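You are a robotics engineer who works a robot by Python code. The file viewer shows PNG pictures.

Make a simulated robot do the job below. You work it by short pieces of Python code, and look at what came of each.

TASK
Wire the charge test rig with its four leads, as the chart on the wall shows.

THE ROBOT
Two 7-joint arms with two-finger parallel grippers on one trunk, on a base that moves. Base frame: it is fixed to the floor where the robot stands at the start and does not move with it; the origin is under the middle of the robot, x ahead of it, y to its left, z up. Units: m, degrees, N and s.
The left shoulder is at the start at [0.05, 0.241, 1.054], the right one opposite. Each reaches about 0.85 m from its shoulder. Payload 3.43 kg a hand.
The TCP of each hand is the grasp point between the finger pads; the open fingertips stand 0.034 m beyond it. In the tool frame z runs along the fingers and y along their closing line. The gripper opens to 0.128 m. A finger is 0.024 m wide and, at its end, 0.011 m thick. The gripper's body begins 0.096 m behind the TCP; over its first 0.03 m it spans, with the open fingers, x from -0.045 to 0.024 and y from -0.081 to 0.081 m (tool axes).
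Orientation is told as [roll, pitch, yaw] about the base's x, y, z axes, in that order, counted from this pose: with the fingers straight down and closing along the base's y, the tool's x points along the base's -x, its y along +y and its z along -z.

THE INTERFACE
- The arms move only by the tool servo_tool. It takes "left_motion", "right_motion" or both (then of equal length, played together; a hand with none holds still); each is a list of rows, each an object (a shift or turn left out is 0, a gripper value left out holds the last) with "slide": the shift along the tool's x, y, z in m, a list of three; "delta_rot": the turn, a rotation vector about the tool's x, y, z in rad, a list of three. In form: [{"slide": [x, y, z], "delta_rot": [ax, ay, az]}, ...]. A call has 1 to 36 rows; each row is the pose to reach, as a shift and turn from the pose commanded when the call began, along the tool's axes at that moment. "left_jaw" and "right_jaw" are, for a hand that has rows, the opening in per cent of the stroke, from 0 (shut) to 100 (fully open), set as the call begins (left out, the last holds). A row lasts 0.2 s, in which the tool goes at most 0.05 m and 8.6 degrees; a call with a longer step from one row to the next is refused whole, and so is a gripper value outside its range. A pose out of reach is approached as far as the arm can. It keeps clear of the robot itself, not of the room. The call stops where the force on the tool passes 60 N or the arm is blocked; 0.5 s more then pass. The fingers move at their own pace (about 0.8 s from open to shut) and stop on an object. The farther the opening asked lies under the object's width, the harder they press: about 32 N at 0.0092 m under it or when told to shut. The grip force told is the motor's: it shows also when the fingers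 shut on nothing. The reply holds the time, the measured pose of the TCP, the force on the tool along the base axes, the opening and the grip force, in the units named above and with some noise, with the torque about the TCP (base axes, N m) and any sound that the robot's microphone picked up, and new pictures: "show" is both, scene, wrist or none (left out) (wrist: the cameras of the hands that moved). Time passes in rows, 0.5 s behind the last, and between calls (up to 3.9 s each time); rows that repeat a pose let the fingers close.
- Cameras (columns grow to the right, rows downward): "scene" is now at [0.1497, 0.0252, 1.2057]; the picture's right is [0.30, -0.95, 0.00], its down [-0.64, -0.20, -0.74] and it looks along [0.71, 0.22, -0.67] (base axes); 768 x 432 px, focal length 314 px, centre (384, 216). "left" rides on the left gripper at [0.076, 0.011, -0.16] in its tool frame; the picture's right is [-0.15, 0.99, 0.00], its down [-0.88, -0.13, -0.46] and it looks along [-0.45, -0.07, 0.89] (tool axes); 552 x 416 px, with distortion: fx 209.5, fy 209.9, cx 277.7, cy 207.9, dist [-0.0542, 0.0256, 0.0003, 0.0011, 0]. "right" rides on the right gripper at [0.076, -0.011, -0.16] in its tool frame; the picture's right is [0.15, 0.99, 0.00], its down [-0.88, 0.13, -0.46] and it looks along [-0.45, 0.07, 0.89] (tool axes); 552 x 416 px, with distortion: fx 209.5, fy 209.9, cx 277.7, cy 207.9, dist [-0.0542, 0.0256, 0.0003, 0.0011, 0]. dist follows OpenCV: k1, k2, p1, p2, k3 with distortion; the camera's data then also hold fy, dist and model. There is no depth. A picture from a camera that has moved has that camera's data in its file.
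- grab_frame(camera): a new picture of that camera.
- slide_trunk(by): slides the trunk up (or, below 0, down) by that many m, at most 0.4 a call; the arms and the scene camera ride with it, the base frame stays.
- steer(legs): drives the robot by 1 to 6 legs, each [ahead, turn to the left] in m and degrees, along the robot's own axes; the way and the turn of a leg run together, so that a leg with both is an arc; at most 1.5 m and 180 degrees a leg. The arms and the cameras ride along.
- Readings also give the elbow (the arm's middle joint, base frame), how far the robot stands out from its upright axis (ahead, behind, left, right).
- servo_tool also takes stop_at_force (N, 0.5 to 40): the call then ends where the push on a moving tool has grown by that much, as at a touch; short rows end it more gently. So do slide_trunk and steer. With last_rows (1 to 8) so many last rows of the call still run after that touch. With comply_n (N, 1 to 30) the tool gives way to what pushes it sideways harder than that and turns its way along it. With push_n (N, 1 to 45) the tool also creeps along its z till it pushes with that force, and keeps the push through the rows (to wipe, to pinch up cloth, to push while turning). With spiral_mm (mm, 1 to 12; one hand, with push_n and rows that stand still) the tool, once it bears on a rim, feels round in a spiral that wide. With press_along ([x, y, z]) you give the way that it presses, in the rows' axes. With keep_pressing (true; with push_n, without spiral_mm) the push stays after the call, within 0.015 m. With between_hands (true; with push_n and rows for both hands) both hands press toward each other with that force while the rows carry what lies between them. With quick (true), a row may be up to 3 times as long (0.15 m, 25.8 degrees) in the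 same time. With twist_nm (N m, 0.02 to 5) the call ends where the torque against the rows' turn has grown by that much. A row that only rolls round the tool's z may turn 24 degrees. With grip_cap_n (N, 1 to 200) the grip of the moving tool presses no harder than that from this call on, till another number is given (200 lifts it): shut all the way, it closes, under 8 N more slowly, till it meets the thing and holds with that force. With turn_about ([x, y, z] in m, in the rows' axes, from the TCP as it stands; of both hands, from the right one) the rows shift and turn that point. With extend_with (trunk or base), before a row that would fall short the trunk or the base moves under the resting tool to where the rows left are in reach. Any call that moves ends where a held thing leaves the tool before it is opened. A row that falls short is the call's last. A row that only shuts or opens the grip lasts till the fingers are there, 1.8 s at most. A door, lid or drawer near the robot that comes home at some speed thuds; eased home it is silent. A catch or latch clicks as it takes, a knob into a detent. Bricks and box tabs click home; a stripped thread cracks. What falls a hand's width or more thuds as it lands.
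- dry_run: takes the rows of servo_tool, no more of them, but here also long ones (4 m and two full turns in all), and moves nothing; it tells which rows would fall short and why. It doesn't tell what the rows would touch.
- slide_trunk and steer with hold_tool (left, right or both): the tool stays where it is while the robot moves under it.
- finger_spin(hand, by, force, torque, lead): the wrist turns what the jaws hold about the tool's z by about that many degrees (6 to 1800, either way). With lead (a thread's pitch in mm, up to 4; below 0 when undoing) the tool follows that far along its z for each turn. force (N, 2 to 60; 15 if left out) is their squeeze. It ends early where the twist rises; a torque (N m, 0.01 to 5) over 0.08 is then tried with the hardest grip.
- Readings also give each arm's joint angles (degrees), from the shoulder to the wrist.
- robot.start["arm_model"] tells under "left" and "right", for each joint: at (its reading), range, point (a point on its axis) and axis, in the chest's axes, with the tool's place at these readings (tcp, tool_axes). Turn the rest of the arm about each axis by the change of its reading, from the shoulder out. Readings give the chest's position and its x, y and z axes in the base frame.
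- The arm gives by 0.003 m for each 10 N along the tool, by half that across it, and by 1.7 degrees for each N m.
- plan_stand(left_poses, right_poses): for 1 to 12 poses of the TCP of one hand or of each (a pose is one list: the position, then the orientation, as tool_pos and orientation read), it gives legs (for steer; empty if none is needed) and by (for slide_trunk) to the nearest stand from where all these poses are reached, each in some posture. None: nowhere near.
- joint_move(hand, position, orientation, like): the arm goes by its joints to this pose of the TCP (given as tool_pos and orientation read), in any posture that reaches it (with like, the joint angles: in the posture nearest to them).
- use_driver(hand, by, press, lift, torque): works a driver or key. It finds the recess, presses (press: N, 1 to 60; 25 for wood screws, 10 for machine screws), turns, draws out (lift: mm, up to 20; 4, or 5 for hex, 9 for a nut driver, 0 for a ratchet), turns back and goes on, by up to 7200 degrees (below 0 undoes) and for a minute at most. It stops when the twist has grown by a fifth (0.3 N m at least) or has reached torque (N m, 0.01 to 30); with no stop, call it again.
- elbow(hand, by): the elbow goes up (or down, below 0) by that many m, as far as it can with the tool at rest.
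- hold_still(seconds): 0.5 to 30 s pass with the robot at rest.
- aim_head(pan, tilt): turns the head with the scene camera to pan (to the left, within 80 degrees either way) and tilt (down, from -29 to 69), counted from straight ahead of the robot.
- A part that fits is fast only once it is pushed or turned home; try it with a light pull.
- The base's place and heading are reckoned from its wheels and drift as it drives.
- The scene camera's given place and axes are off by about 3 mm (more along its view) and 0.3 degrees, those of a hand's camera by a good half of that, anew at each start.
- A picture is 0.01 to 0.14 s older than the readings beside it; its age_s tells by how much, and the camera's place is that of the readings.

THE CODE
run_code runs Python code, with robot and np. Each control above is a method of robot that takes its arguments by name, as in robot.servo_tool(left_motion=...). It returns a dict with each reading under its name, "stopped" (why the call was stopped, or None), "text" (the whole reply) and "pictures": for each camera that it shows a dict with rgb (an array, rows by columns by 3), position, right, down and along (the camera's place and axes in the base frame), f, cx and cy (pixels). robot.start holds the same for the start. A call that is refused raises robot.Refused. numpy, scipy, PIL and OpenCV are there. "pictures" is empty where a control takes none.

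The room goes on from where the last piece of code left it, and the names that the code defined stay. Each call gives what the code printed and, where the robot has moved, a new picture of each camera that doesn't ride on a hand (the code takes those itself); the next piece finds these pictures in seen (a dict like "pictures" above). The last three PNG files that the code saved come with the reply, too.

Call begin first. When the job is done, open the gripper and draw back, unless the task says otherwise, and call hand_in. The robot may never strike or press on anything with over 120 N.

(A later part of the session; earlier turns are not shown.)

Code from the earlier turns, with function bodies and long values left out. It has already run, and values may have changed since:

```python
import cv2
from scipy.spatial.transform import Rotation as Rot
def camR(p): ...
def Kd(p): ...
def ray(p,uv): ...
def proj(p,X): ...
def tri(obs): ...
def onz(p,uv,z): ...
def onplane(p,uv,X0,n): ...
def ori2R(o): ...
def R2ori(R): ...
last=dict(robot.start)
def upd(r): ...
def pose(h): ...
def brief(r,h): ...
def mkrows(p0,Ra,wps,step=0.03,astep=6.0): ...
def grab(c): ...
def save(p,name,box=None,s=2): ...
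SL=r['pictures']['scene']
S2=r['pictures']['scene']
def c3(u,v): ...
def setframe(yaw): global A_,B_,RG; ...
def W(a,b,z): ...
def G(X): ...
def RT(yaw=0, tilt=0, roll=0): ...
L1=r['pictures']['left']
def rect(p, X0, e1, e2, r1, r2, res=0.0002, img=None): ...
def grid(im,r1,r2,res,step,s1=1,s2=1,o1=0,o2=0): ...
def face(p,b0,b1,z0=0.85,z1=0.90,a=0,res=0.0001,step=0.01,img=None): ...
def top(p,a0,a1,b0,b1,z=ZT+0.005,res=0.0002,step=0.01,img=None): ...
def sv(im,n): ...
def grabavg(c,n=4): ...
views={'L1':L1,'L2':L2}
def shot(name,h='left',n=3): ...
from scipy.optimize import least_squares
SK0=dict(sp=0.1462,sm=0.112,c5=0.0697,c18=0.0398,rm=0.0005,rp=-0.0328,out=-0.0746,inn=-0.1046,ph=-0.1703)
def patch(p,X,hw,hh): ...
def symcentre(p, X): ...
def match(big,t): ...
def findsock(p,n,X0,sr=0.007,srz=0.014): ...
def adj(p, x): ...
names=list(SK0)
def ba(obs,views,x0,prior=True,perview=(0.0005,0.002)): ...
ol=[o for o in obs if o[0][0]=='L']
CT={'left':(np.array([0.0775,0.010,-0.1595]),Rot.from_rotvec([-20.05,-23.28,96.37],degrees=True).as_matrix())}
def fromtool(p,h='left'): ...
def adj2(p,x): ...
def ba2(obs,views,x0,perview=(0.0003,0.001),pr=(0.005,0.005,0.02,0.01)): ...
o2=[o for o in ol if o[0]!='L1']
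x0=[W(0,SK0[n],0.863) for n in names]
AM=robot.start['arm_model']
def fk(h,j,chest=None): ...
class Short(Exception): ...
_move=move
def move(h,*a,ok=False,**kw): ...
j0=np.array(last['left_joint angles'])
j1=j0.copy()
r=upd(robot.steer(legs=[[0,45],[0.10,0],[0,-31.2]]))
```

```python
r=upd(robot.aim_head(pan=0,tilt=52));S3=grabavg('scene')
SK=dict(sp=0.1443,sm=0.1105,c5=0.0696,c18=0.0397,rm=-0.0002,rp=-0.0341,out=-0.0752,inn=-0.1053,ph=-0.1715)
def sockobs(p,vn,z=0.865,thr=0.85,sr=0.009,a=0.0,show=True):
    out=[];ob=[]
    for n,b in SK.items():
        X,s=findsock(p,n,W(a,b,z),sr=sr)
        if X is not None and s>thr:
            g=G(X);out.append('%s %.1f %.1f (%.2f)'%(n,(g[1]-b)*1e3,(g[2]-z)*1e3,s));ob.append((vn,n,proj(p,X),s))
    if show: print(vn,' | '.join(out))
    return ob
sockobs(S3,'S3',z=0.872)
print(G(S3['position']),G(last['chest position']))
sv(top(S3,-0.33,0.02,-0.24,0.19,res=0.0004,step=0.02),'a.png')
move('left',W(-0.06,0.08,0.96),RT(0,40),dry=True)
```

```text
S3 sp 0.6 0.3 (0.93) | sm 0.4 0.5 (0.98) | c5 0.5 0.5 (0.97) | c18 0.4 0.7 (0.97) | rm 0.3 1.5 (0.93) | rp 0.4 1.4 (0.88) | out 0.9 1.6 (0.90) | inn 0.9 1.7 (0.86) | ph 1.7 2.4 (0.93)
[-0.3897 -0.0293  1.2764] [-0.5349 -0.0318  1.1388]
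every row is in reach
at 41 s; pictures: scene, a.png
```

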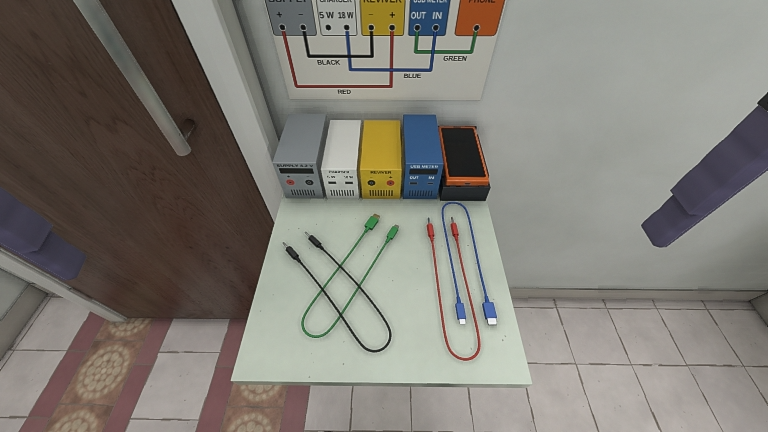

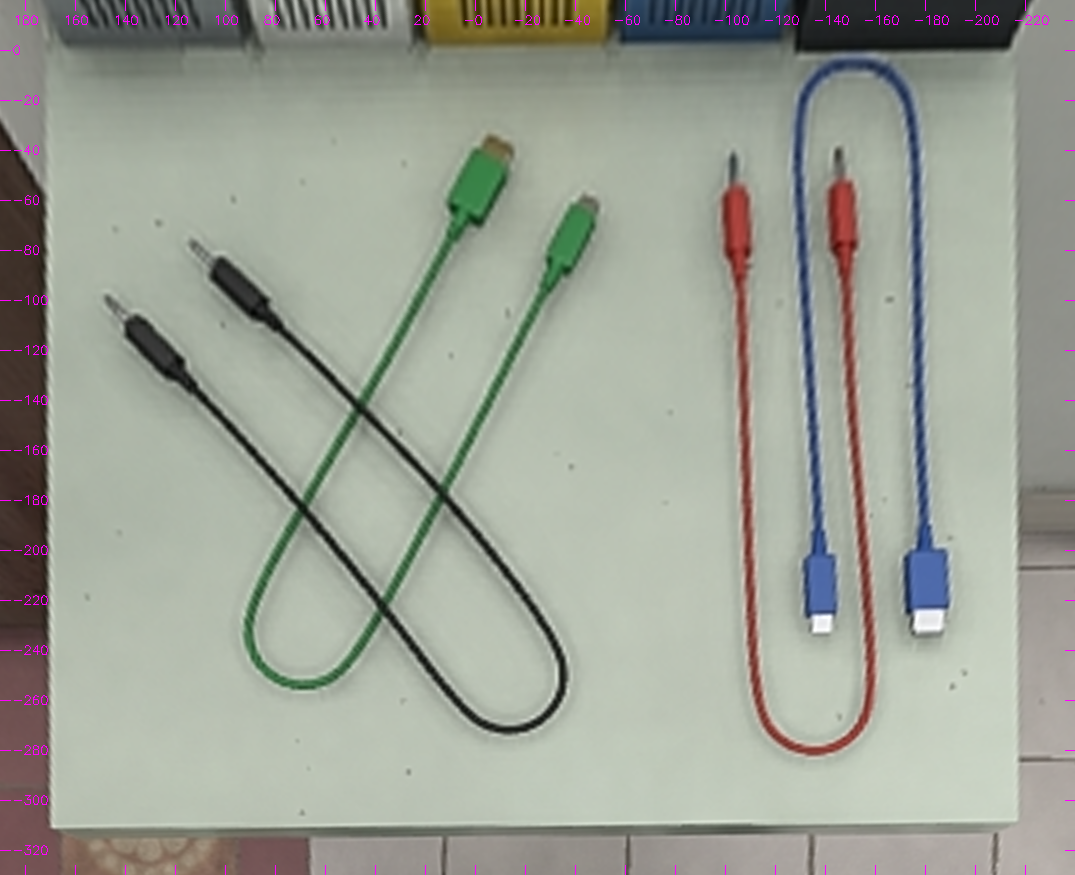

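```python
def shot(name,h='left',n=3,wait=0.6):
    if wait: upd(robot.hold_still(seconds=wait))
    q=grabavg(h,n);q['tool']=pose(h);q['j']=list(last[h+'_joint angles']);views[name]=q;return q
obsL=[]
for i,(a,b,z,yaw,tilt) in enumerate([(-0.06,0.08,0.96,0,40),(-0.03,0.03,0.965,0,62),(-0.05,0.03,0.95,-25,35),(-0.05,0.06,0.95,30,30),(-0.06,0.11,0.91,0,0),(-0.06,0.02,0.91,0,0),(-0.06,-0.06,0.91,0,0),(-0.07,-0.06,0.91,0,25)]):
    r=move('left',W(a,b,z),RT(yaw,tilt),quiet=True)
    q=shot('M%d'%i);print(last['left_joint angles'],G(last['left_elbow']))
    obsL+=sockobs(q,'M%d'%i,a=0.004)
x0=[W(0.004,SK[n],0.865) for n in names]
sA=ba2(obsL,views,x0)
sB=ba2(obsL,{k:fromtool(v) for k,v in views.items() if 'tool' in v},x0)
```

```text
[111.1, 32.6, -110.9, 127.4, -122.1, 76.0, -78.9] [-0.2364  0.3637  1.2277]
M0 sp 0.9 -2.8 (0.98) | sm -0.1 -2.6 (0.99) | c5 -1.2 -2.6 (0.98) | c18 -2.0 -2.6 (0.98) | rm -2.7 -2.1 (0.96) | rp -3.4 -2.1 (0.94) | out -4.1 -2.0 (0.93) | inn -4.4 -1.8 (0.88) | ph -4.9 -1.7 (0.96)
[105.2, 19.0, -116.8, 125.5, -150.4, 87.9, -61.6] [-0.1982  0.2981  1.2082]
M1 sp 2.7 -5.7 (0.99) | sm 1.3 -5.5 (0.99) | c5 0.1 -5.5 (0.99) | c18 -0.9 -5.3 (0.99) | rm -2.0 -5.0 (0.97) | rp -2.9 -4.9 (0.97) | out -3.8 -4.7 (0.91) | inn -4.0 -4.7 (0.94) | ph -5.1 -4.5 (0.98)
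[114.6, 31.6, -116.1, 120.1, -113.3, 53.4, -106.7] [-0.2408  0.3613  1.2446]
M2 sp 2.8 -4.6 (0.99) | sm 1.6 -4.5 (0.99) | c5 0.2 -4.6 (0.98) | c18 -0.7 -4.5 (0.98) | rm -1.6 -4.1 (0.96) | rp -2.5 -4.1 (0.92) | out -3.5 -4.1 (0.89)
[114.0, 15.1, -112.8, 106.7, -99.0, 82.4, -60.8] [-0.2084  0.2779  1.2549]
M3 sp 2.2 -4.2 (0.94) | sm 1.0 -3.8 (0.98) | c5 -0.1 -3.8 (0.97) | c18 -1.0 -3.7 (0.98) | rm -2.0 -3.1 (0.97) | rp -2.8 -3.0 (0.96) | out -3.5 -2.9 (0.93) | inn -3.8 -2.7 (0.94)
[104.5, 30.5, -107.8, 95.5, -78.8, 78.8, -118.8] [-0.2247  0.3546  1.204 ]
M4 sp 1.3 -2.0 (0.95) | sm 0.4 -1.6 (0.98) | c5 -0.5 -1.8 (0.97) | c18 -1.1 -1.5 (0.97) | ph -2.1 0.4 (0.91)
[102.6, 15.9, -105.7, 86.3, -76.6, 79.0, -113.9] [-0.1941  0.2829  1.2007]
M5 c5 1.0 -2.6 (0.98) | c18 0.2 -2.3 (0.97) | rm -0.7 -1.4 (0.95) | rp -1.3 -1.3 (0.92) | out -2.1 -1.4 (0.89)
[101.3, 2.5, -104.9, 75.5, -75.2, 79.2, -110.6] [-0.1819  0.2113  1.1946]
M6 sp 3.2 -2.3 (0.93) | sm 2.3 -1.8 (0.87) | rm -0.9 -0.6 (0.95) | rp -1.3 -0.5 (0.93) | out -1.7 -0.5 (0.92)
[109.9, 4.1, -112.2, 101.6, -100.2, 68.9, -80.4] [-0.1927  0.2186  1.239 ]
M7 sp 4.4 -2.0 (0.97) | sm 3.2 -1.8 (0.99) | rm 0.6 -1.4 (0.97) | rp 0.0 -1.3 (0.96) | out -0.5 -1.4 (0.94) | inn -0.9 -1.2 (0.91)
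cost 23.26252747066683 165 he [ 0.9318 -0.6041  4.5612] [0.0223 0.0413 0.026 ] -0.0013769900655216801 [ 0.26   -0.2757]
  sp [0.0033 0.1453 0.8624]  sm [0.0034 0.1112 0.8626]  c5 [0.0033 0.07   0.8626]  c18 [0.0034 0.0398 0.8626]  rm [ 0.0041 -0.0004  0.8625]  rp [ 0.004  -0.0344  0.8627]  out [ 0.0038 -0.0754  0.8629]  inn [ 0.0043 -0.1056  0.8626]  ph [ 0.0045 -0.1716  0.8626]
M0 [ 0.23 -0.56  0.02] [ 0.1   0.05 -0.  ]
M1 [ 0.37  0.43 -0.06] [-0.06 -0.01  0.05]
M2 [0.28 0.1  0.04] [-0.04  0.05 -0.03]
M3 [-0.23  0.21 -0.  ] [-0.04 -0.03 -0.01]
M4 [-0.35 -0.03 -0.06] [ 0.01 -0.03  0.01]
M5 [-0.23  0.21  0.08] [-0.03 -0.03  0.01]
M6 [ 0.4  -0.15  0.09] [0.03 0.05 0.03]
M7 [-0.46 -0.2  -0.08] [ 0.03 -0.06 -0.05]
cost 22.727825522646643 165 he [0.0178 1.6565 3.1035] [-0.1519  0.0925 -0.1038] 0.0028356850208341544 [-1.0361  0.4153]
  sp [0.0034 0.1457 0.8646]  sm [0.0036 0.1115 0.8648]  c5 [0.0036 0.0703 0.8648]  c18 [0.0038 0.0402 0.8649]  rm [ 0.0045 -0.      0.8649]  rp [ 0.0044 -0.0341  0.8651]  out [ 0.0043 -0.0751  0.8653]  inn [ 0.005  -0.1054  0.865 ]  ph [ 0.006  -0.1722  0.8647]
M0 [ 0.28 -0.31  0.12] [ 0.05  0.06 -0.  ]
M1 [0.05 0.11 0.12] [-0.03 -0.03  0.03]
M2 [-0.42 -0.07  0.05] [ 0.01 -0.05 -0.03]
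M3 [-0.37 -0.14 -0.08] [ 0.03 -0.06 -0.01]
M4 [ 0.13  0.04 -0.11] [-0.01  0.    0.03]
M5 [0.36 0.22 0.04] [-0.03  0.06  0.01]
M6 [ 0.08 -0.37  0.3 ] [ 0.06 -0.02 -0.02]
M7 [-0.12  0.51 -0.43] [-0.08  0.05 -0.01]
at 60 s; pictures: scene
```

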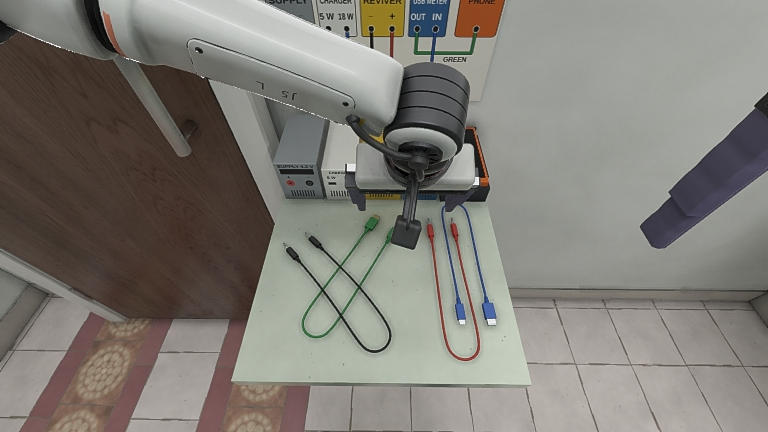

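```python
HE={'left':sA.x[:9].copy()};HT={'left':sB.x[:9].copy()}
PARK={'left':(W(-0.22,0.27,1.0),RT(0,0)),'right':(W(-0.22,-0.33,1.0),RT(0,0))}
def park(h,up=0.97):
    p,R=pose(h);w=[]
    if p[2]<up: w.append((np.r_[p[:2],up],R))
    w.append(PARK[h]);return move(h,wps=w,quiet=True,step=0.035,astep=7.5)
park('left')
obsR=[]
for i,(a,b,z,yaw,tilt) in enumerate([(-0.06,-0.14,0.96,0,40),(-0.03,-0.09,0.965,0,62),(-0.05,-0.09,0.95,25,35),(-0.05,-0.12,0.95,-30,30),(-0.06,-0.16,0.91,0,0),(-0.06,-0.08,0.91,0,0),(-0.06,0.01,0.91,0,0),(-0.07,0.01,0.91,0,25)]):
    r=move('right',W(a,b,z),RT(yaw,tilt),quiet=True)
    q=shot('R%d'%i,'right');print(last['right_joint angles'],G(last['right_elbow']))
    obsR+=sockobs(q,'R%d'%i,a=0.004)
    t,R=q['tool'];print('   ',R.T@(q['position']-t),Rot.from_matrix(R.T@camR(q)).as_rotvec(degrees=True))
sA=ba2(obsR,views,x0)
```

```text
[112.9, 33.8, -112.8, 128.5, -121.7, 75.9, -77.4] [-0.226  -0.4267  1.2349]
R0 sp 6.1 -2.2 (0.94) | sm 5.1 -1.8 (0.97) | c5 4.5 -2.0 (0.98) | c18 3.8 -1.7 (0.98) | rm 2.7 -1.2 (0.96) | rp 2.2 -1.2 (0.94) | out 2.1 -1.1 (0.93) | inn 1.5 -0.9 (0.90) | ph 1.2 -0.7 (0.96)
    [ 0.0762 -0.0116 -0.1622] [-22.3196 -19.1879  79.9219]
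[107.2, 18.6, -119.2, 127.0, -149.0, 89.0, -57.8] [-0.19   -0.3519  1.2174]
R1 sp 4.1 -1.2 (0.99) | sm 3.3 -1.0 (0.99) | c5 2.8 -1.0 (0.99) | c18 2.2 -0.9 (0.99) | rm 1.5 -0.7 (0.98) | rp 1.1 -0.6 (0.97) | out 1.0 -0.6 (0.93) | inn 1.0 -0.4 (0.96) | ph 0.9 -0.3 (0.98)
    [ 0.0755 -0.0108 -0.1601] [-22.2247 -19.2939  79.9447]
[116.9, 32.7, -118.6, 121.8, -113.7, 53.1, -104.3] [-0.2299 -0.4185  1.2519]
R2 rm 1.1 -2.0 (0.93) | rp 0.7 -2.0 (0.92) | out 0.5 -2.0 (0.93) | inn 0.6 -1.8 (0.90) | ph 0.3 -1.6 (0.96)
    [ 0.0756 -0.0101 -0.1593] [-22.3682 -19.2708  79.9318]
[115.5, 16.1, -114.4, 107.7, -97.7, 81.9, -59.4] [-0.2037 -0.3366  1.2642]
R3 c5 1.9 -1.7 (0.99) | c18 1.4 -1.5 (0.99) | rm 0.7 -0.9 (0.97) | rp 0.3 -0.8 (0.96) | out 0.0 -0.9 (0.93) | inn 0.0 -0.8 (0.88) | ph -0.3 -0.5 (0.94)
    [ 0.0765 -0.0123 -0.1593] [-22.2427 -19.4575  79.9216]
[106.7, 31.3, -110.7, 97.3, -77.5, 76.6, -117.0] [-0.214  -0.4119  1.2117]
R4 sp 3.8 -0.8 (0.88) | sm 2.9 -0.3 (0.93) | c5 2.5 -0.7 (0.96) | c18 2.3 -0.3 (0.93) | out 0.3 0.7 (0.90) | ph -0.1 1.6 (0.93)
    [ 0.076  -0.0126 -0.1605] [-22.3085 -19.3959  79.9383]
[104.4, 18.4, -107.7, 89.1, -75.8, 77.6, -112.0] [-0.1861 -0.3481  1.2089]
R5 sp 1.5 2.2 (0.90) | rm 0.0 3.5 (0.94) | rp 0.0 3.7 (0.92) | out 0.6 3.7 (0.90) | ph 3.3 4.6 (0.85)
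    [ 0.0764 -0.0113 -0.1605] [-22.5549 -19.3873  79.8992]
[102.4, 2.4, -106.0, 75.5, -73.8, 78.6, -109.3] [-0.1804 -0.2593  1.2   ]
R6 sm 1.1 -0.6 (0.97) | c5 0.5 -0.8 (0.97) | c18 -0.0 -0.4 (0.98) | rm -0.7 0.6 (0.95) | rp -1.0 0.6 (0.93) | out -1.3 0.6 (0.89) | ph -0.7 1.6 (0.91)
    [ 0.078  -0.0114 -0.1593] [-22.4861 -19.3736  79.9043]
[112.0, 2.6, -114.6, 101.4, -98.7, 66.7, -77.6] [-0.1889 -0.2661  1.2458]
R7 c5 2.1 -1.9 (0.98) | c18 1.6 -1.6 (0.98) | rm 1.1 -1.2 (0.97) | rp 0.7 -1.1 (0.96) | ph 0.3 -0.6 (0.96)
    [ 0.0761 -0.0114 -0.1596] [-22.2447 -19.1408  79.9435]
cost 75.6074423404451 163 he [-1.194  -1.2095  0.5637] [0.2589 0.0537 0.051 ] 0.006821589729565446 [-0.8271 -0.9598]
  sp [0.0033 0.1462 0.8631]  sm [0.0033 0.1118 0.8634]  c5 [0.0031 0.0705 0.8634]  c18 [0.0031 0.0404 0.8636]  rm [0.0039 0.0003 0.8633]  rp [ 0.004  -0.0338  0.8633]  out [ 0.0037 -0.0748  0.8636]  inn [ 0.0039 -0.1047  0.8635]  ph [ 0.0045 -0.1708  0.8633]
R0 [-0.64 -0.07  0.2 ] [-0.   -0.06  0.  ]
R1 [-0.22 -0.24 -0.46] [ 0.06  0.01 -0.01]
R2 [-0.21  0.55 -0.08] [-0.08 -0.02 -0.05]
R3 [ 0.51 -0.02  0.16] [-0.01  0.05  0.02]
R4 [0.35 0.1  0.54] [-0.    0.05  0.  ]
R5 [ 0.13 -1.03 -0.94] [ 0.16 -0.12  0.02]
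R6 [0.53 0.29 0.64] [-0.04  0.13  0.  ]
R7 [-0.45  0.42 -0.07] [-0.08 -0.04  0.01]
at 82 s; pictures: scene
```

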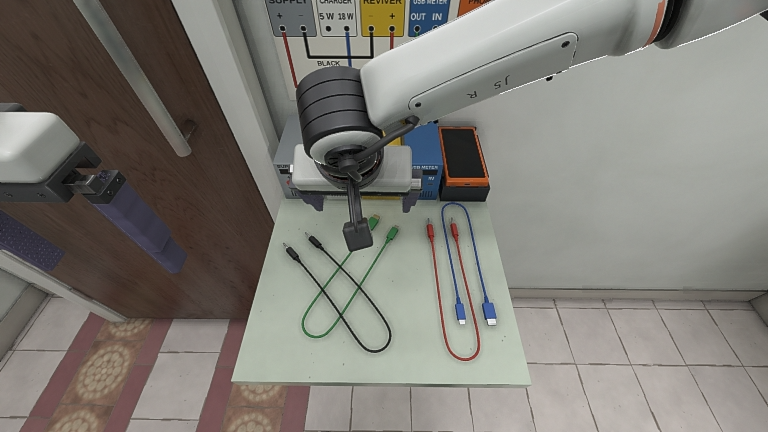

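```python
CT['right']=(np.array([0.0763,-0.0114,-0.160]),Rot.from_rotvec([-22.33,-19.31,79.92],degrees=True).as_matrix())
obsR2=[o for o in obsR if not(o[0]=='R5' and o[1]=='ph')]
sA=ba2(obsR2,views,x0);HE['right']=sA.x[:9].copy()
sB=ba2(obsR2,{k:fromtool(v,'right') for k,v in views.items() if 'tool' in v},x0);HT['right']=sB.x[:9].copy()
def cal(q,h): return adj2(q,HE[h])
r=move('right',W(-0.045,-0.10,0.89),RT(0,0),jaw=25)
q=shot('R8','right');save(q,'a.png',s=2.5)
sv(top(cal(q,'right'),-0.12,-0.02,-0.17,0.03,z=0.829,res=0.00015),'b.png')
```

```text
cost 41.871965419531236 161 he [-1.5923 -0.6215  1.8368] [ 0.3962  0.0303 -0.0948] 0.002626751612452989 [-1.1392 -1.6053]
  sp [0.0031 0.1453 0.8637]  sm [0.0033 0.1113 0.8639]  c5 [0.0032 0.0701 0.8639]  c18 [0.0032 0.0401 0.8642]  rm [0.0041 0.0001 0.864 ]  rp [ 0.0042 -0.0339  0.864 ]  out [ 0.004  -0.0749  0.8643]  inn [ 0.0043 -0.1049  0.8643]  ph [ 0.0049 -0.171   0.8642]
R0 [-0.54  0.02  0.25] [-0.02 -0.08 -0.  ]
R1 [-0.06 -0.23 -0.3 ] [ 0.05  0.01 -0.02]
R2 [-0.27  0.52 -0.24] [-0.07 -0.03 -0.05]
R3 [ 0.61  0.12 -0.08] [-0.02  0.07  0.02]
R4 [0.24 0.13 0.15] [-0.02  0.05  0.  ]
R5 [-0.01 -0.93  0.11] [ 0.15 -0.02 -0.01]
R6 [0.56 0.08 0.27] [-0.01  0.07  0.02]
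R7 [-0.54  0.29 -0.15] [-0.05 -0.07  0.02]
cost 40.56679938320784 161 he [-2.4117  0.1085  4.8995] [-0.1672  0.0501  0.0266] -0.004997094335712369 [-0.7176  0.1461]
  sp [0.0045 0.1433 0.8648]  sm [0.0046 0.1093 0.8651]  c5 [0.0044 0.0683 0.865 ]  c18 [0.0044 0.0384 0.8653]  rm [ 0.0051 -0.0014  0.8651]  rp [ 0.0052 -0.0353  0.8652]  out [ 0.0049 -0.0761  0.8654]  inn [ 0.0051 -0.1058  0.8655]  ph [ 0.0053 -0.1713  0.8655]
R0 [-0.46  0.11 -0.46] [-0.01  0.02  0.01]
R1 [ 0.26 -0.43 -0.11] [ 0.08 -0.06 -0.04]
R2 [0.32 0.51 0.21] [-0.08  0.05 -0.02]
R3 [ 0.04 -0.12  0.36] [ 0.    0.   -0.01]
R4 [-0.23  0.53  0.26] [-0.08 -0.04  0.01]
R5 [ 0.21 -0.2  -0.29] [0.02 0.05 0.01]
R6 [ 0.62 -0.45 -0.28] [0.07 0.05 0.04]
R7 [-0.76  0.05  0.33] [-0.01 -0.08 -0.01]
t 83.3 right pos [0.5604, 0.118, 0.8914] ori [0.0, -0.1, 13.8] F [-0.5, 0.7, -0.2] T [-0.01, -0.02, -0.02] w 0.0319 gf 0.0 stop None
   > right joints allow a turn about the tool's z of: [300.0, -50.0]
at 84 s; pictures: scene, a.png, b.png
```

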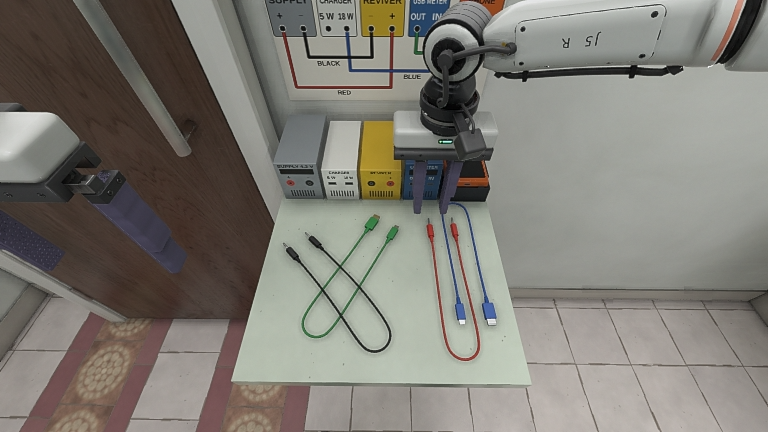

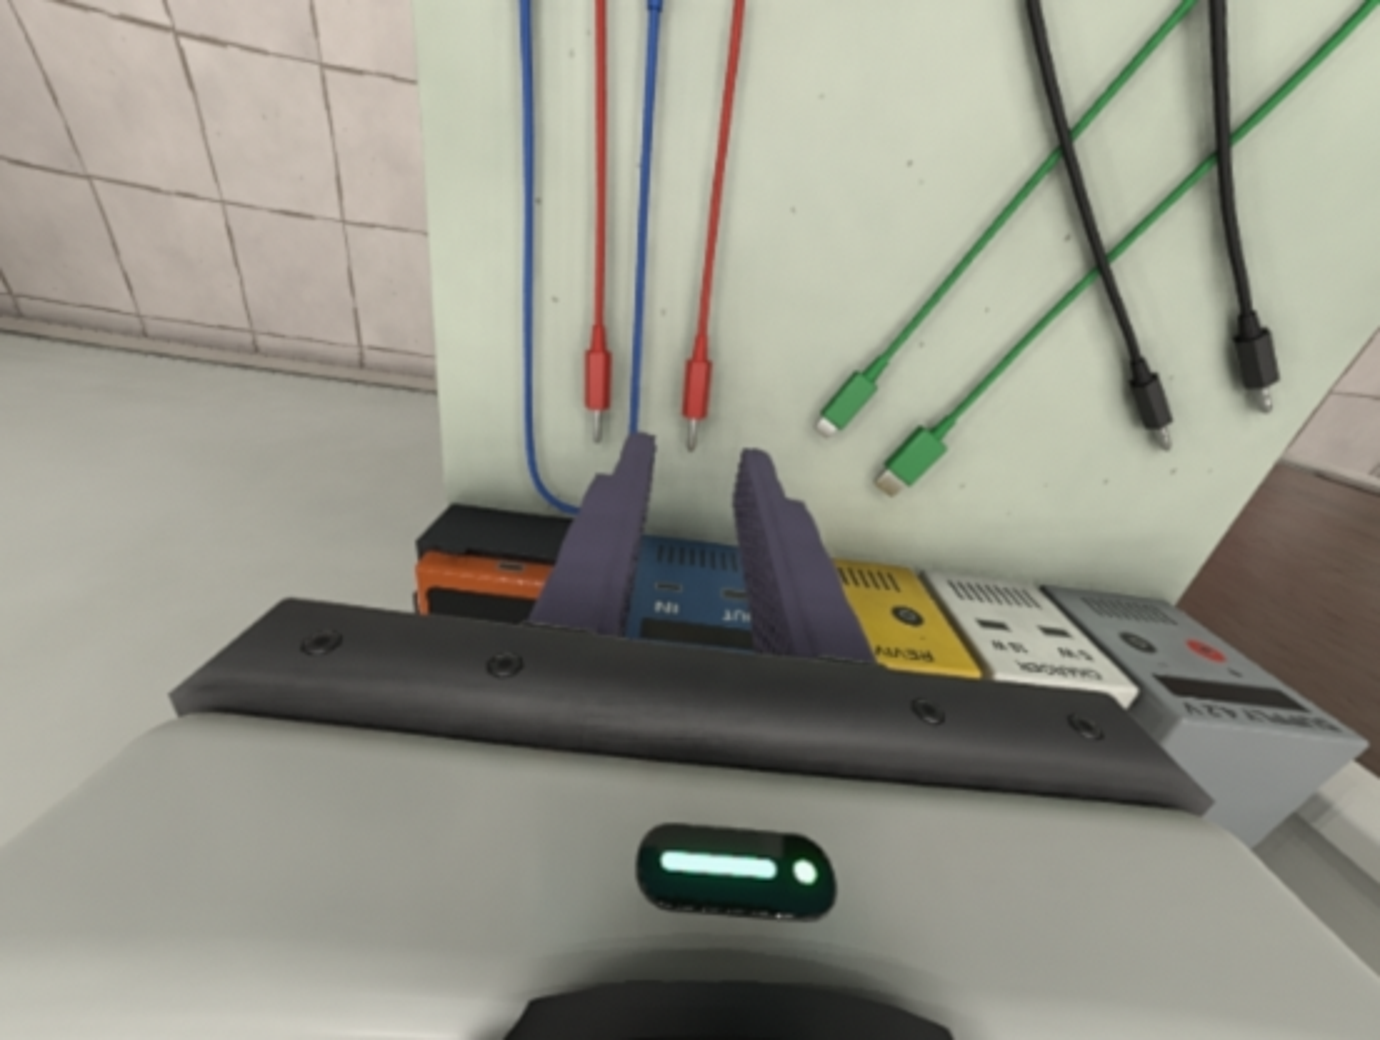

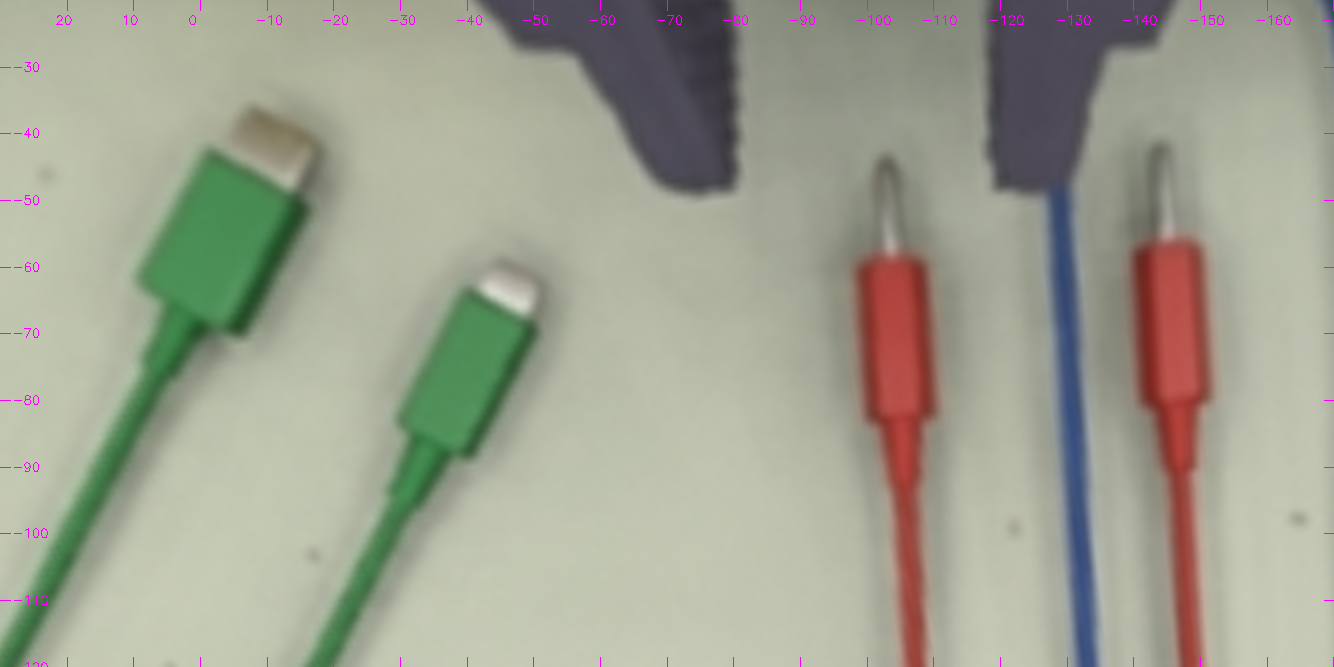

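```python
O_=W(0.0038,0,0);YAW=13.8;setframe(YAW)
ZT=0.8235;ZS=0.8635
SK=dict(sp=0.1453,sm=0.1113,c5=0.0701,c18=0.0400,rm=-0.0001,rp=-0.0341,out=-0.0751,inn=-0.1052,ph=-0.1713)
SA=dict(sp=-0.0001,sm=-0.0001,c5=-0.0003,c18=-0.0003,rm=0.0003,rp=0.0002,out=-0.0001,inn=0.0,ph=0.0003)
def SP(n): return W(SA[n],SK[n],ZS)
park('right')
PL=dict(ban=dict(L=0.024,w=0.0102,h=0.009,pin=0.016,pw=0.004,ph=0.004),A=dict(L=0.022,w=0.016,h=0.008,pin=0.012,pw=0.012,ph=0.0045),C=dict(L=0.022,w=0.0115,h=0.0065,pin=0.0066,pw=0.0083,ph=0.0025))
def plugpts(kind):
    d=PL[kind]  # plug frame: x ahead, origin at body's front face centre
    if kind=='ban':
        sec=[(d['w']/2*np.cos(t),d['w']/2*np.sin(t)) for t in np.arange(6)*np.pi/3]
        ps=[(d['pw']/2*np.cos(t),d['pw']/2*np.sin(t)) for t in np.arange(12)*np.pi/6]
    else:
        sec=[(sy*d['w']/2,sz*d['h']/2) for sy,sz in((1,1),(-1,1),(-1,-1),(1,-1))]
        ps=[(sy*d['pw']/2,sz*d['ph']/2) for sy,sz in((1,1),(-1,1),(-1,-1),(1,-1))]
    body=np.array([(x,y,z) for x in(0,-d['L']) for y,z in sec]);pin=np.array([(x,y,z) for x in(0,d['pin']) for y,z in ps])
    rel=np.array([(x,r*np.cos(t),r*np.sin(t)) for x,r in((-d['L'],0.003),(-d['L']-0.010,0.002)) for t in np.arange(8)*np.pi/4])
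    return body,pin,rel
def Rplug(yaw,pitch=0,roll=0): return RG@Rot.from_euler('ZYX',[yaw,-pitch,roll],degrees=True).as_matrix()
def colormask(rgb,col):
    x=rgb.astype(np.float32);r,g,b=x[...,0],x[...,1],x[...,2]
    if col=='red': m=(r-g)/(r+g+20)/0.33+0.03
    if col=='green': m=((g-r)/(r+g+20)-0.03)/0.22
    if col=='blue': m=((b-r)/(r+b+20)+0.05)/0.33
    if col=='black': m=(150-g)/90
    return np.clip(m,0,1)
def fitplug(q,kind,col,a,b,yaw,z=None,show='a.png'):
    # a,b: body centre guess; returns front-face centre (world), yaw
    d=PL[kind];z=ZT+d['h']/2 if z is None else z
    X=W(a,b,z)+Rplug(yaw)[:,0]*d['L']/2
    c=proj(q,W(a,b,z));S=6;hw=34;x0,y0=int(c[0])-hw,int(c[1])-hw
    crop=cv2.warpAffine(q['rgb'],np.array([[1/S,0,x0],[0,1/S,y0]]),(2*hw*S,2*hw*S),flags=cv2.INTER_CUBIC|cv2.WARP_INVERSE_MAP)
    M=cv2.GaussianBlur(colormask(crop,col),(0,0),2)-0.5
    body,pin,rel=plugpts(kind)
    def hull(P,x):
        uv=(proj(q,X+A_*x[0]*1e-3+B_*x[1]*1e-3+P@Rplug(yaw+x[2]*3).T)-[x0,y0])*S
        return cv2.convexHull((uv*16).round().astype(np.int32))
    def cost(x):
        m=np.zeros(M.shape,np.uint8)
        for P_ in(body,rel): cv2.fillConvexPoly(m,hull(P_,x),255,cv2.LINE_AA,4)
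        return -(m/255.*M).sum()
    from scipy.optimize import minimize
    x=np.zeros(3)
    for sc in(2.,0.7):
        x=minimize(cost,x,method='Nelder-Mead',options=dict(initial_simplex=x+np.r_[np.zeros((1,3)),np.eye(3)*sc],xatol=0.02,fatol=0.5)).x
    for P_ in(body,pin,rel): cv2.polylines(crop,[hull(P_,x)],True,(255,255,0),1,cv2.LINE_AA,4)
    if show: sv(cv2.resize(crop,None,fx=2,fy=2,interpolation=cv2.INTER_CUBIC),show)
    Xf=X+A_*x[0]*1e-3+B_*x[1]*1e-3;yw=yaw+x[2]*3
    print('plug front',G(Xf),'yaw %.1f'%yw,'centre',G(Xf-Rplug(yw)[:,0]*d['L']/2))
    return Xf,yw
def jawp(w): return w/0.128*100
r=move('left',W(-0.099,0.095,0.90),RT(43,0),jaw=jawp(0.028))
q=shot('k1');Xf,yw=fitplug(cal(q,'left'),'ban','black',-0.099,0.095,45,show='b.png');save(q,'a.png',s=2.5)
```

```text
t 89.0 left pos [0.4667, 0.2947, 0.901] ori [0.2, 0.1, 57.1] F [0.1, -0.2, -0.3] T [0.04, -0.01, -0.01] w 0.0278 gf 0.0 stop None
   > left joints allow a turn about the tool's z of: [100.0, -260.0]
plug front [-0.0927  0.1012  0.828 ] yaw 45.9 centre [-0.1011  0.0925  0.828 ]
at 90 s; pictures: scene, b.png, a.png
```

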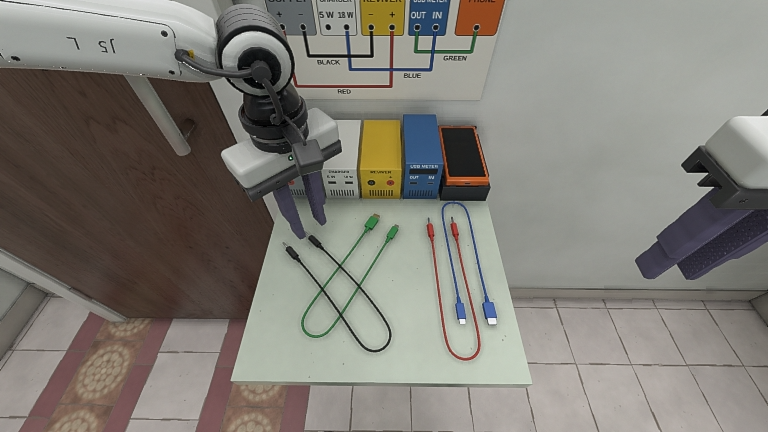

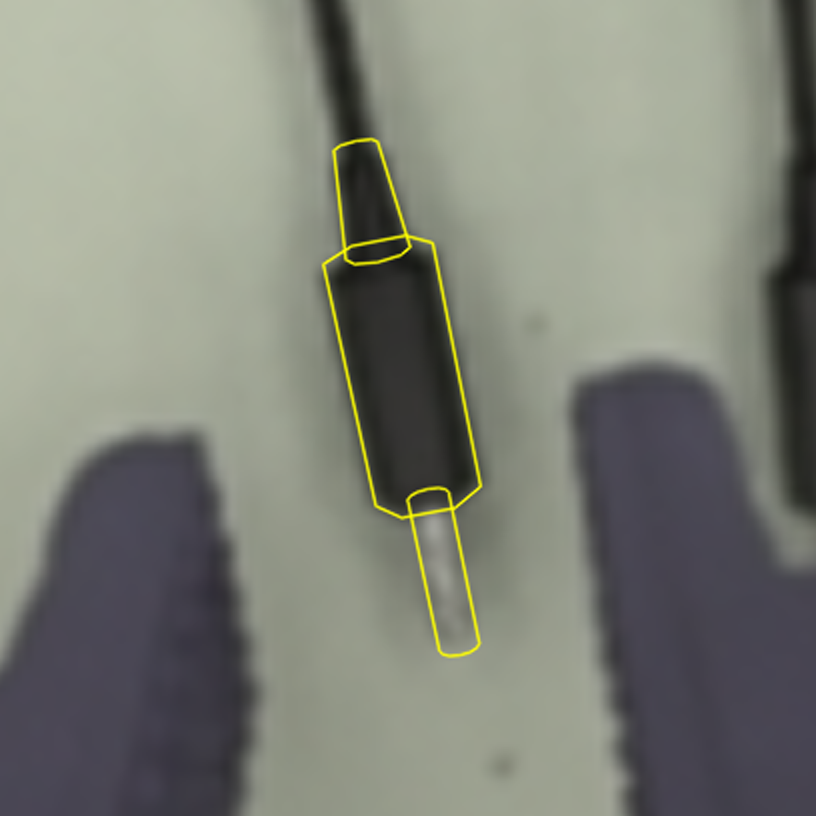

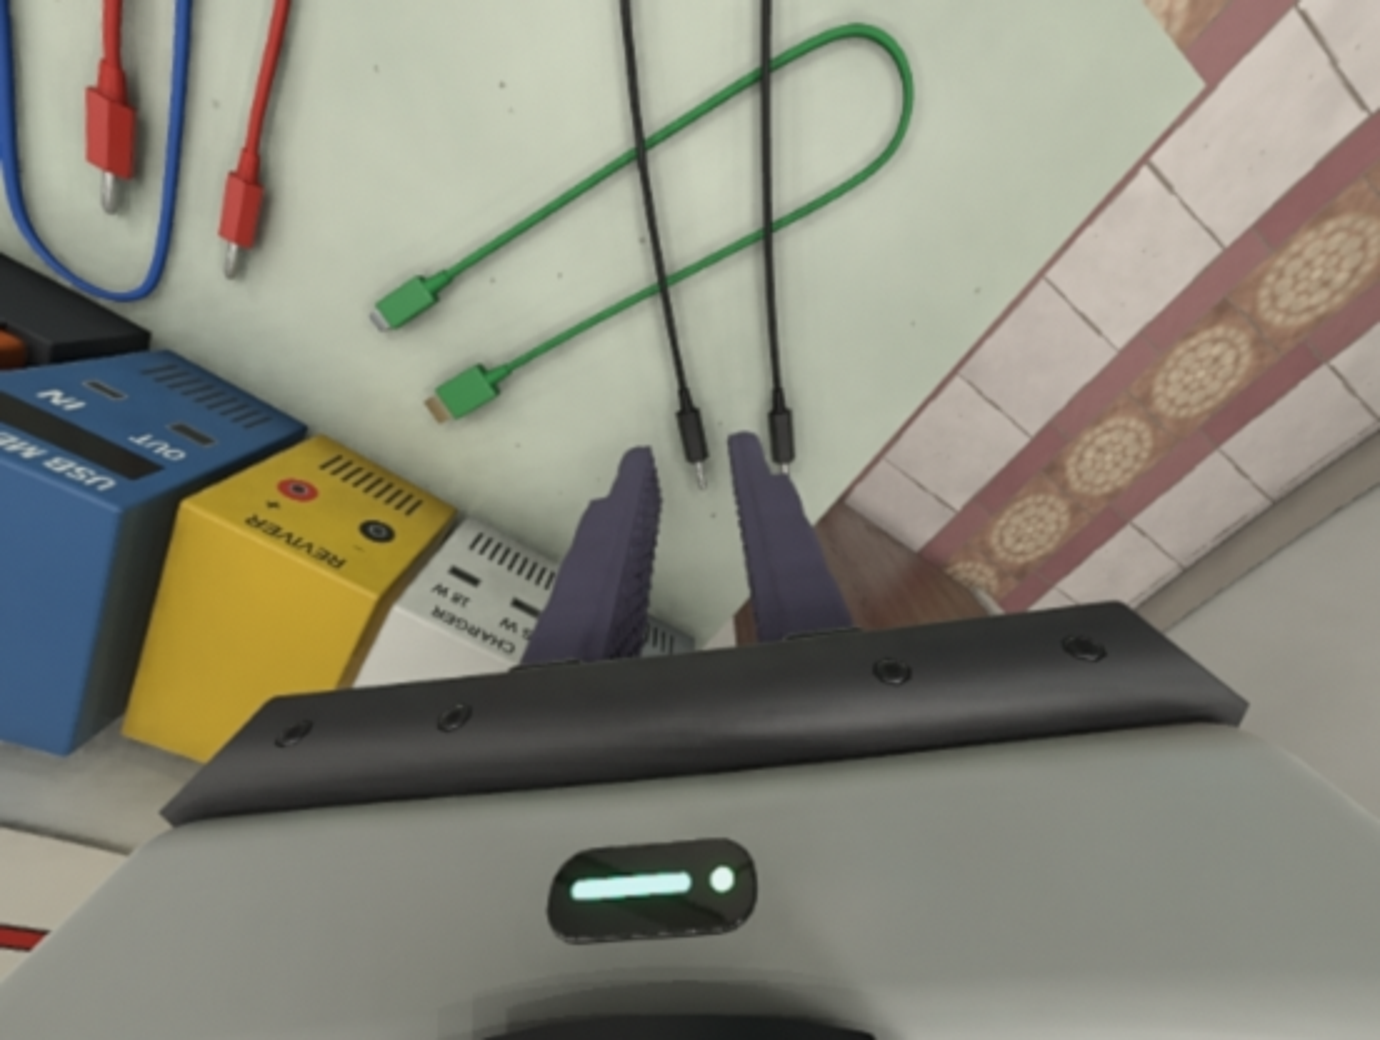

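```python
def zoom(q,c,hw=20,S=12,marks=(),lines=(),gamma=1.0,hh=None):
    hh=hh or hw
    x0,y0=int(c[0])-hw,int(c[1])-hh
    crop=cv2.warpAffine(q['rgb'],np.array([[1/S,0,x0],[0,1/S,y0]]),(2*hw*S,2*hh*S),flags=cv2.INTER_CUBIC|cv2.WARP_INVERSE_MAP)
    if gamma!=1: crop=np.clip(255*(crop/255.)**gamma,0,255).astype(np.uint8)
    for m in marks:
        u=((np.array(m)-[x0,y0])*S).round().astype(int);cv2.drawMarker(crop,tuple(int(v) for v in u),(255,0,255),cv2.MARKER_CROSS,10,1)
    for l,colr in lines:
        cv2.polylines(crop,[((np.array(l)-[x0,y0])*S*16).round().astype(np.int32)],True,colr,1,cv2.LINE_AA,4)
    cv2.putText(crop,'%d,%d x%d'%(x0,y0,S),(3,12),0,0.45,(255,0,255),1)
    return crop
def vtool(qc,h):
    # tool pose implied by the calibrated camera
    c,Rc=CV[h];R=camR(qc)@Rc.T;return qc['position']-R@c,R
CV={}
for h in('left','right'):
    vs=[v for k,v in views.items() if k[0]==('M' if h=='left' else 'R') and k!='R8']
    cs=[];Rs=[]
    for v in vs:
        t,R=v['tool'];qc=cal(v,h);cs.append(R.T@(qc['position']-t));Rs.append(R.T@camR(qc))
    CV[h]=(np.mean(cs,0),Rot.from_matrix(np.array(Rs)).mean().as_matrix());print(h,CV[h][0],np.std(cs,0))
ims=[]
for h,vn,w in(('left','M4',0.128),('left','k1',0.0278),('right','R4',0.1277),('right','R8',0.0319)):
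    qc=cal(views[vn],h);t,R=vtool(qc,h)
    for sg in(-1,1):
        P_=np.array([[0.012,sg*w/2,0.034],[-0.012,sg*w/2,0.034],[-0.012,sg*w/2,-0.02],[0.012,sg*w/2,-0.02]])
        uv=proj(qc,t+P_@R.T);ims.append(zoom(qc,uv[0]+[0,6],hw=16,S=12,lines=[(uv,(255,255,0))],gamma=0.6))
sv(np.vstack([np.hstack(ims[:4]),np.hstack(ims[4:])]),'a.png')
```

```text
left [ 0.075   0.0107 -0.1543] [0.0009 0.001  0.0005]
right [ 0.0758 -0.013  -0.1582] [0.0007 0.0007 0.0009]
at 90 s; pictures: a.png
```

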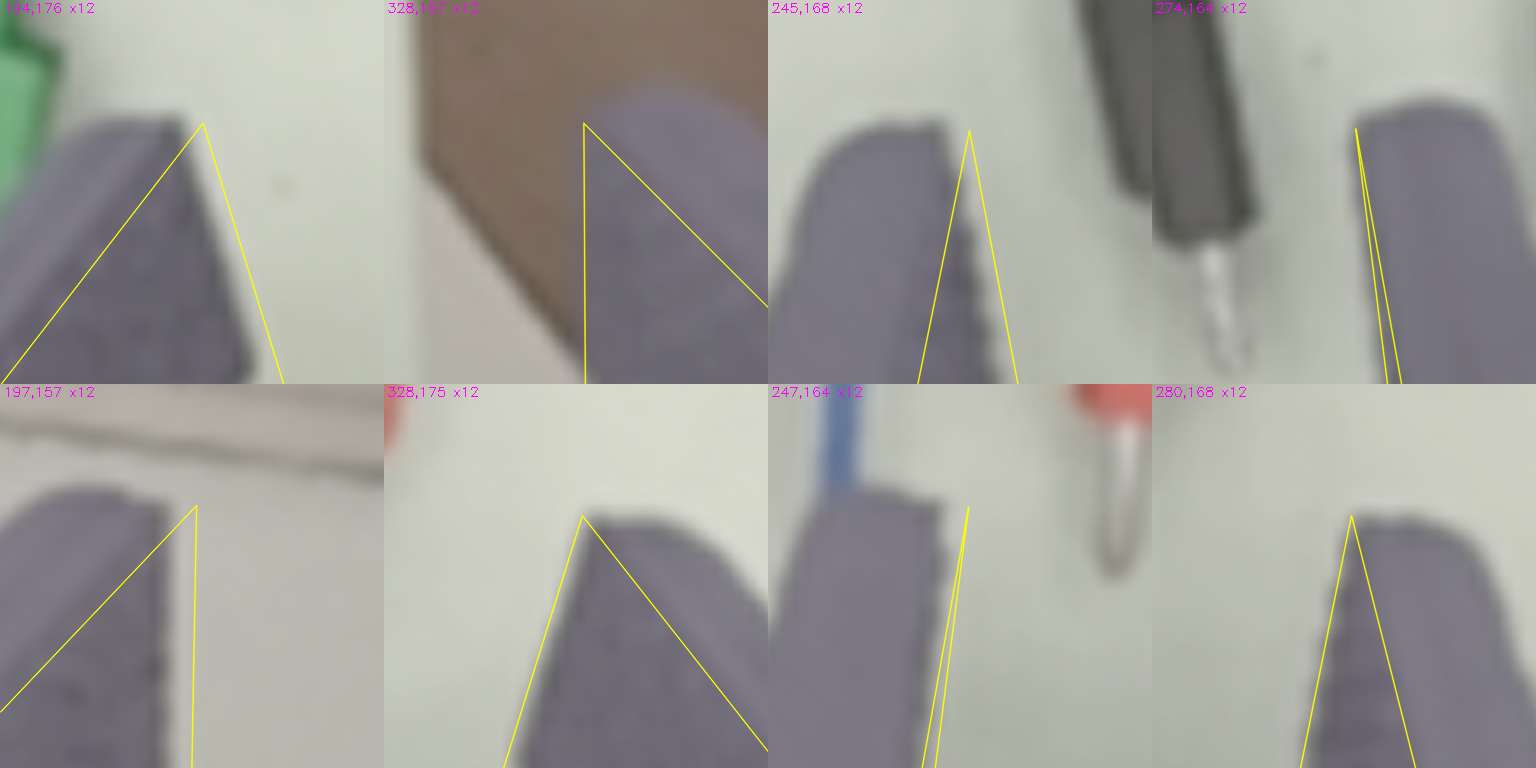

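```python
FO={'left':np.array([0.0007,-0.0011,0]),'right':np.array([0.0004,-0.0009,0])}
def vis(q,h):
    t,R=vtool(cal(q,h),h);return t+R@FO[h],R
def rel(h,d=(0,0,0),dR=None,**kw):
    p,R=pose(h);return move(h,p+RG@np.array(d,float),R if dR is None else dR@R,**kw)
def goto_vis(h,q,X,R,**kw):
    # move so that the seen tool pose (picture q, taken at the present pose) becomes X,R
    t,Rv=vis(q,h);p,Rp=pose(h);return move(h,p+(X-t),R@Rv.T@Rp,**kw)
def align(h,q,Xf,yw,back=0.0148,z=ZT+0.034+0.014):
    X=Xf-Rplug(yw)[:,0]*back;X[2]=z
    return goto_vis(h,q,X,RT(yw,0),step=0.012,astep=4,quiet=True)
def touch(h,d=0.019,F=3):
    return rel(h,(0,0,-d),step=0.001,hold=0,stop_at_force=F)
align('left',q,Xf,yw)
q=shot('k2');Xf,yw=fitplug(cal(q,'left'),'ban','black',-0.101,0.0925,46,show='b.png')
t,Rv=vis(q,'left');print('front in tool',Rv.T@(Xf-t),R2ori(Rv),G(t))
r=touch('left')
q=shot('k3');t,Rv=vis(q,'left');print(G(t),G(pose('left')[0]),last['left_ft_force']);save(q,'a.png',(200,120,360,250),s=6)
```

```text
plug front [-0.0948  0.1001  0.828 ] yaw 46.1 centre [-0.1031  0.0914  0.828 ]
front in tool [-0.0138 -0.0002  0.0445] [ 0.0299 -0.0282 59.5382] [-0.1046  0.0902  0.8725]
t 95.4 left pos [0.4643, 0.2911, 0.8545] ori [0.1, 0.0, 59.5] F [-0.4, 0.8, 1.0] T [0.01, -0.01, 0.02] w 0.0276 gf 0.1 stop None
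   > left joints allow a turn about the tool's z of: [100.0, -250.0]
[-0.1045  0.0904  0.8535] [-0.1029  0.0907  0.8544] [0.1, 1.4, 1.7]
at 96 s; pictures: scene, b.png, a.png
```

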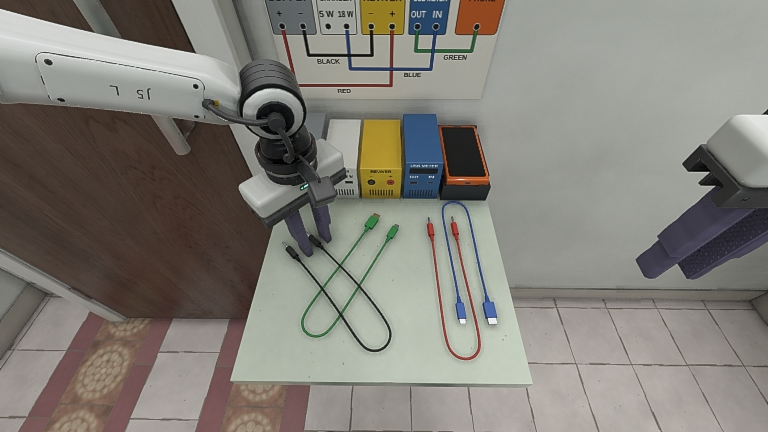

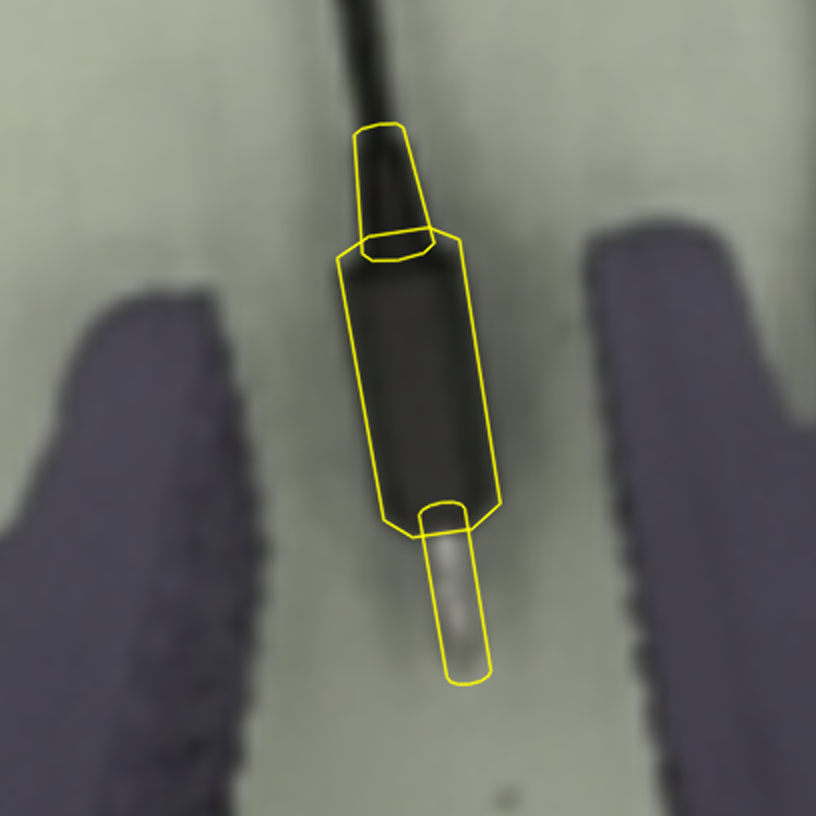

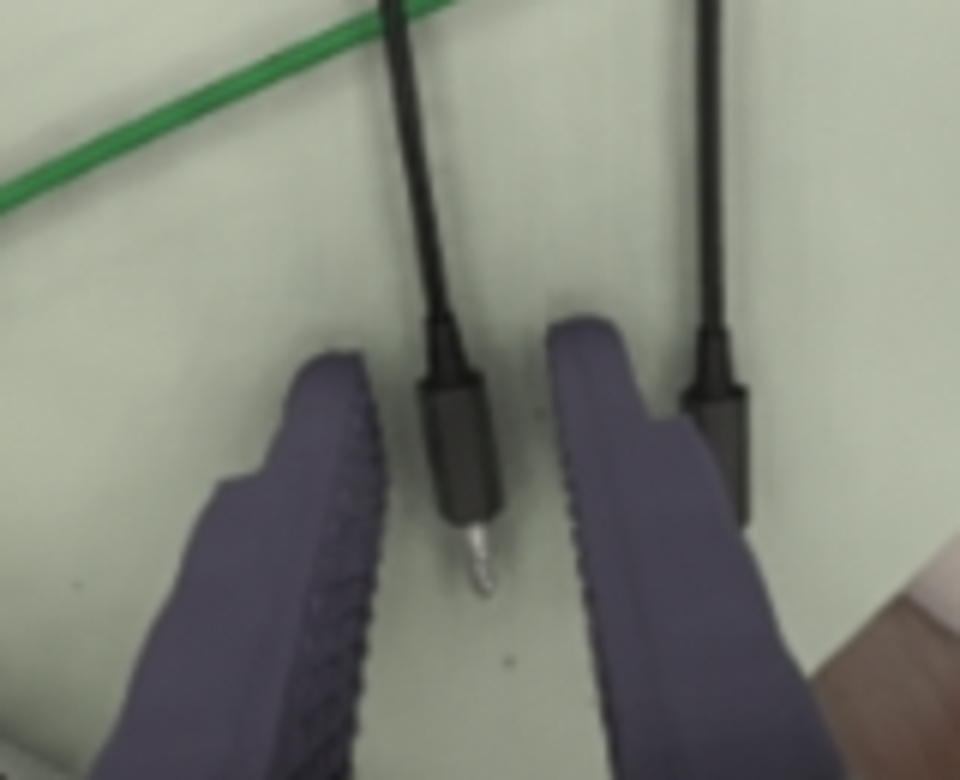

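```python
r=rel('left',(0,0,-0.004),step=0.0005,hold=1,stop_at_force=3)
q=shot('k3');t,Rv=vis(q,'left');print(G(t),G(pose('left')[0]),last['left_ft_force'])
r=rel('left',(0,0,0.001),hold=3)
q=shot('k3');t,Rv=vis(q,'left');print(G(t),G(pose('left')[0]),last['left_ft_force'])
Xf,yw=fitplug(cal(q,'left'),'ban','black',-0.101,0.0925,46,z=t[2]-0.034-0.0005+0.0045,show='b.png');print('front in tool',Rv.T@(Xf-t))
```

```text
t 97.4 left pos [0.4642, 0.2909, 0.8544] ori [0.1, 0.0, 59.5] F [0.9, -0.3, 0.7] T [-0.03, 0.04, 0.0] w 0.028 gf 0.1 stop stopped in row 4 (left hand): the force on the tool changed by as much as was asked; the commanded pose now lies on the row's line, as far along as the tool got
   > left joints allow a turn about the tool's z of: [100.0, -250.0]
   > stopped in row 4 (left hand): the force on the tool changed by as much as was asked; the commanded pose now lies on the row's line, as far along as the tool got
[-0.1045  0.0904  0.8536] [-0.103   0.0906  0.8544] [0.7, -0.1, 0.2]
t 98.8 left pos [0.4628, 0.2931, 0.8552] ori [0.1, 0.0, 59.5] F [0.0, -0.1, -0.5] T [-0.03, 0.02, -0.01] w 0.028 gf 0.1 stop None
   > left joints allow a turn about the tool's z of: [100.0, -250.0]
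[-0.1046  0.0897  0.8535] [-0.1039  0.093   0.8552] [0.2, 0.9, -0.4]
plug front [-0.0933  0.0999  0.8235] yaw 45.7 centre [-0.1017  0.0913  0.8235]
front in tool [-0.0152 -0.001   0.03  ]
at 99 s; pictures: scene, b.png
```

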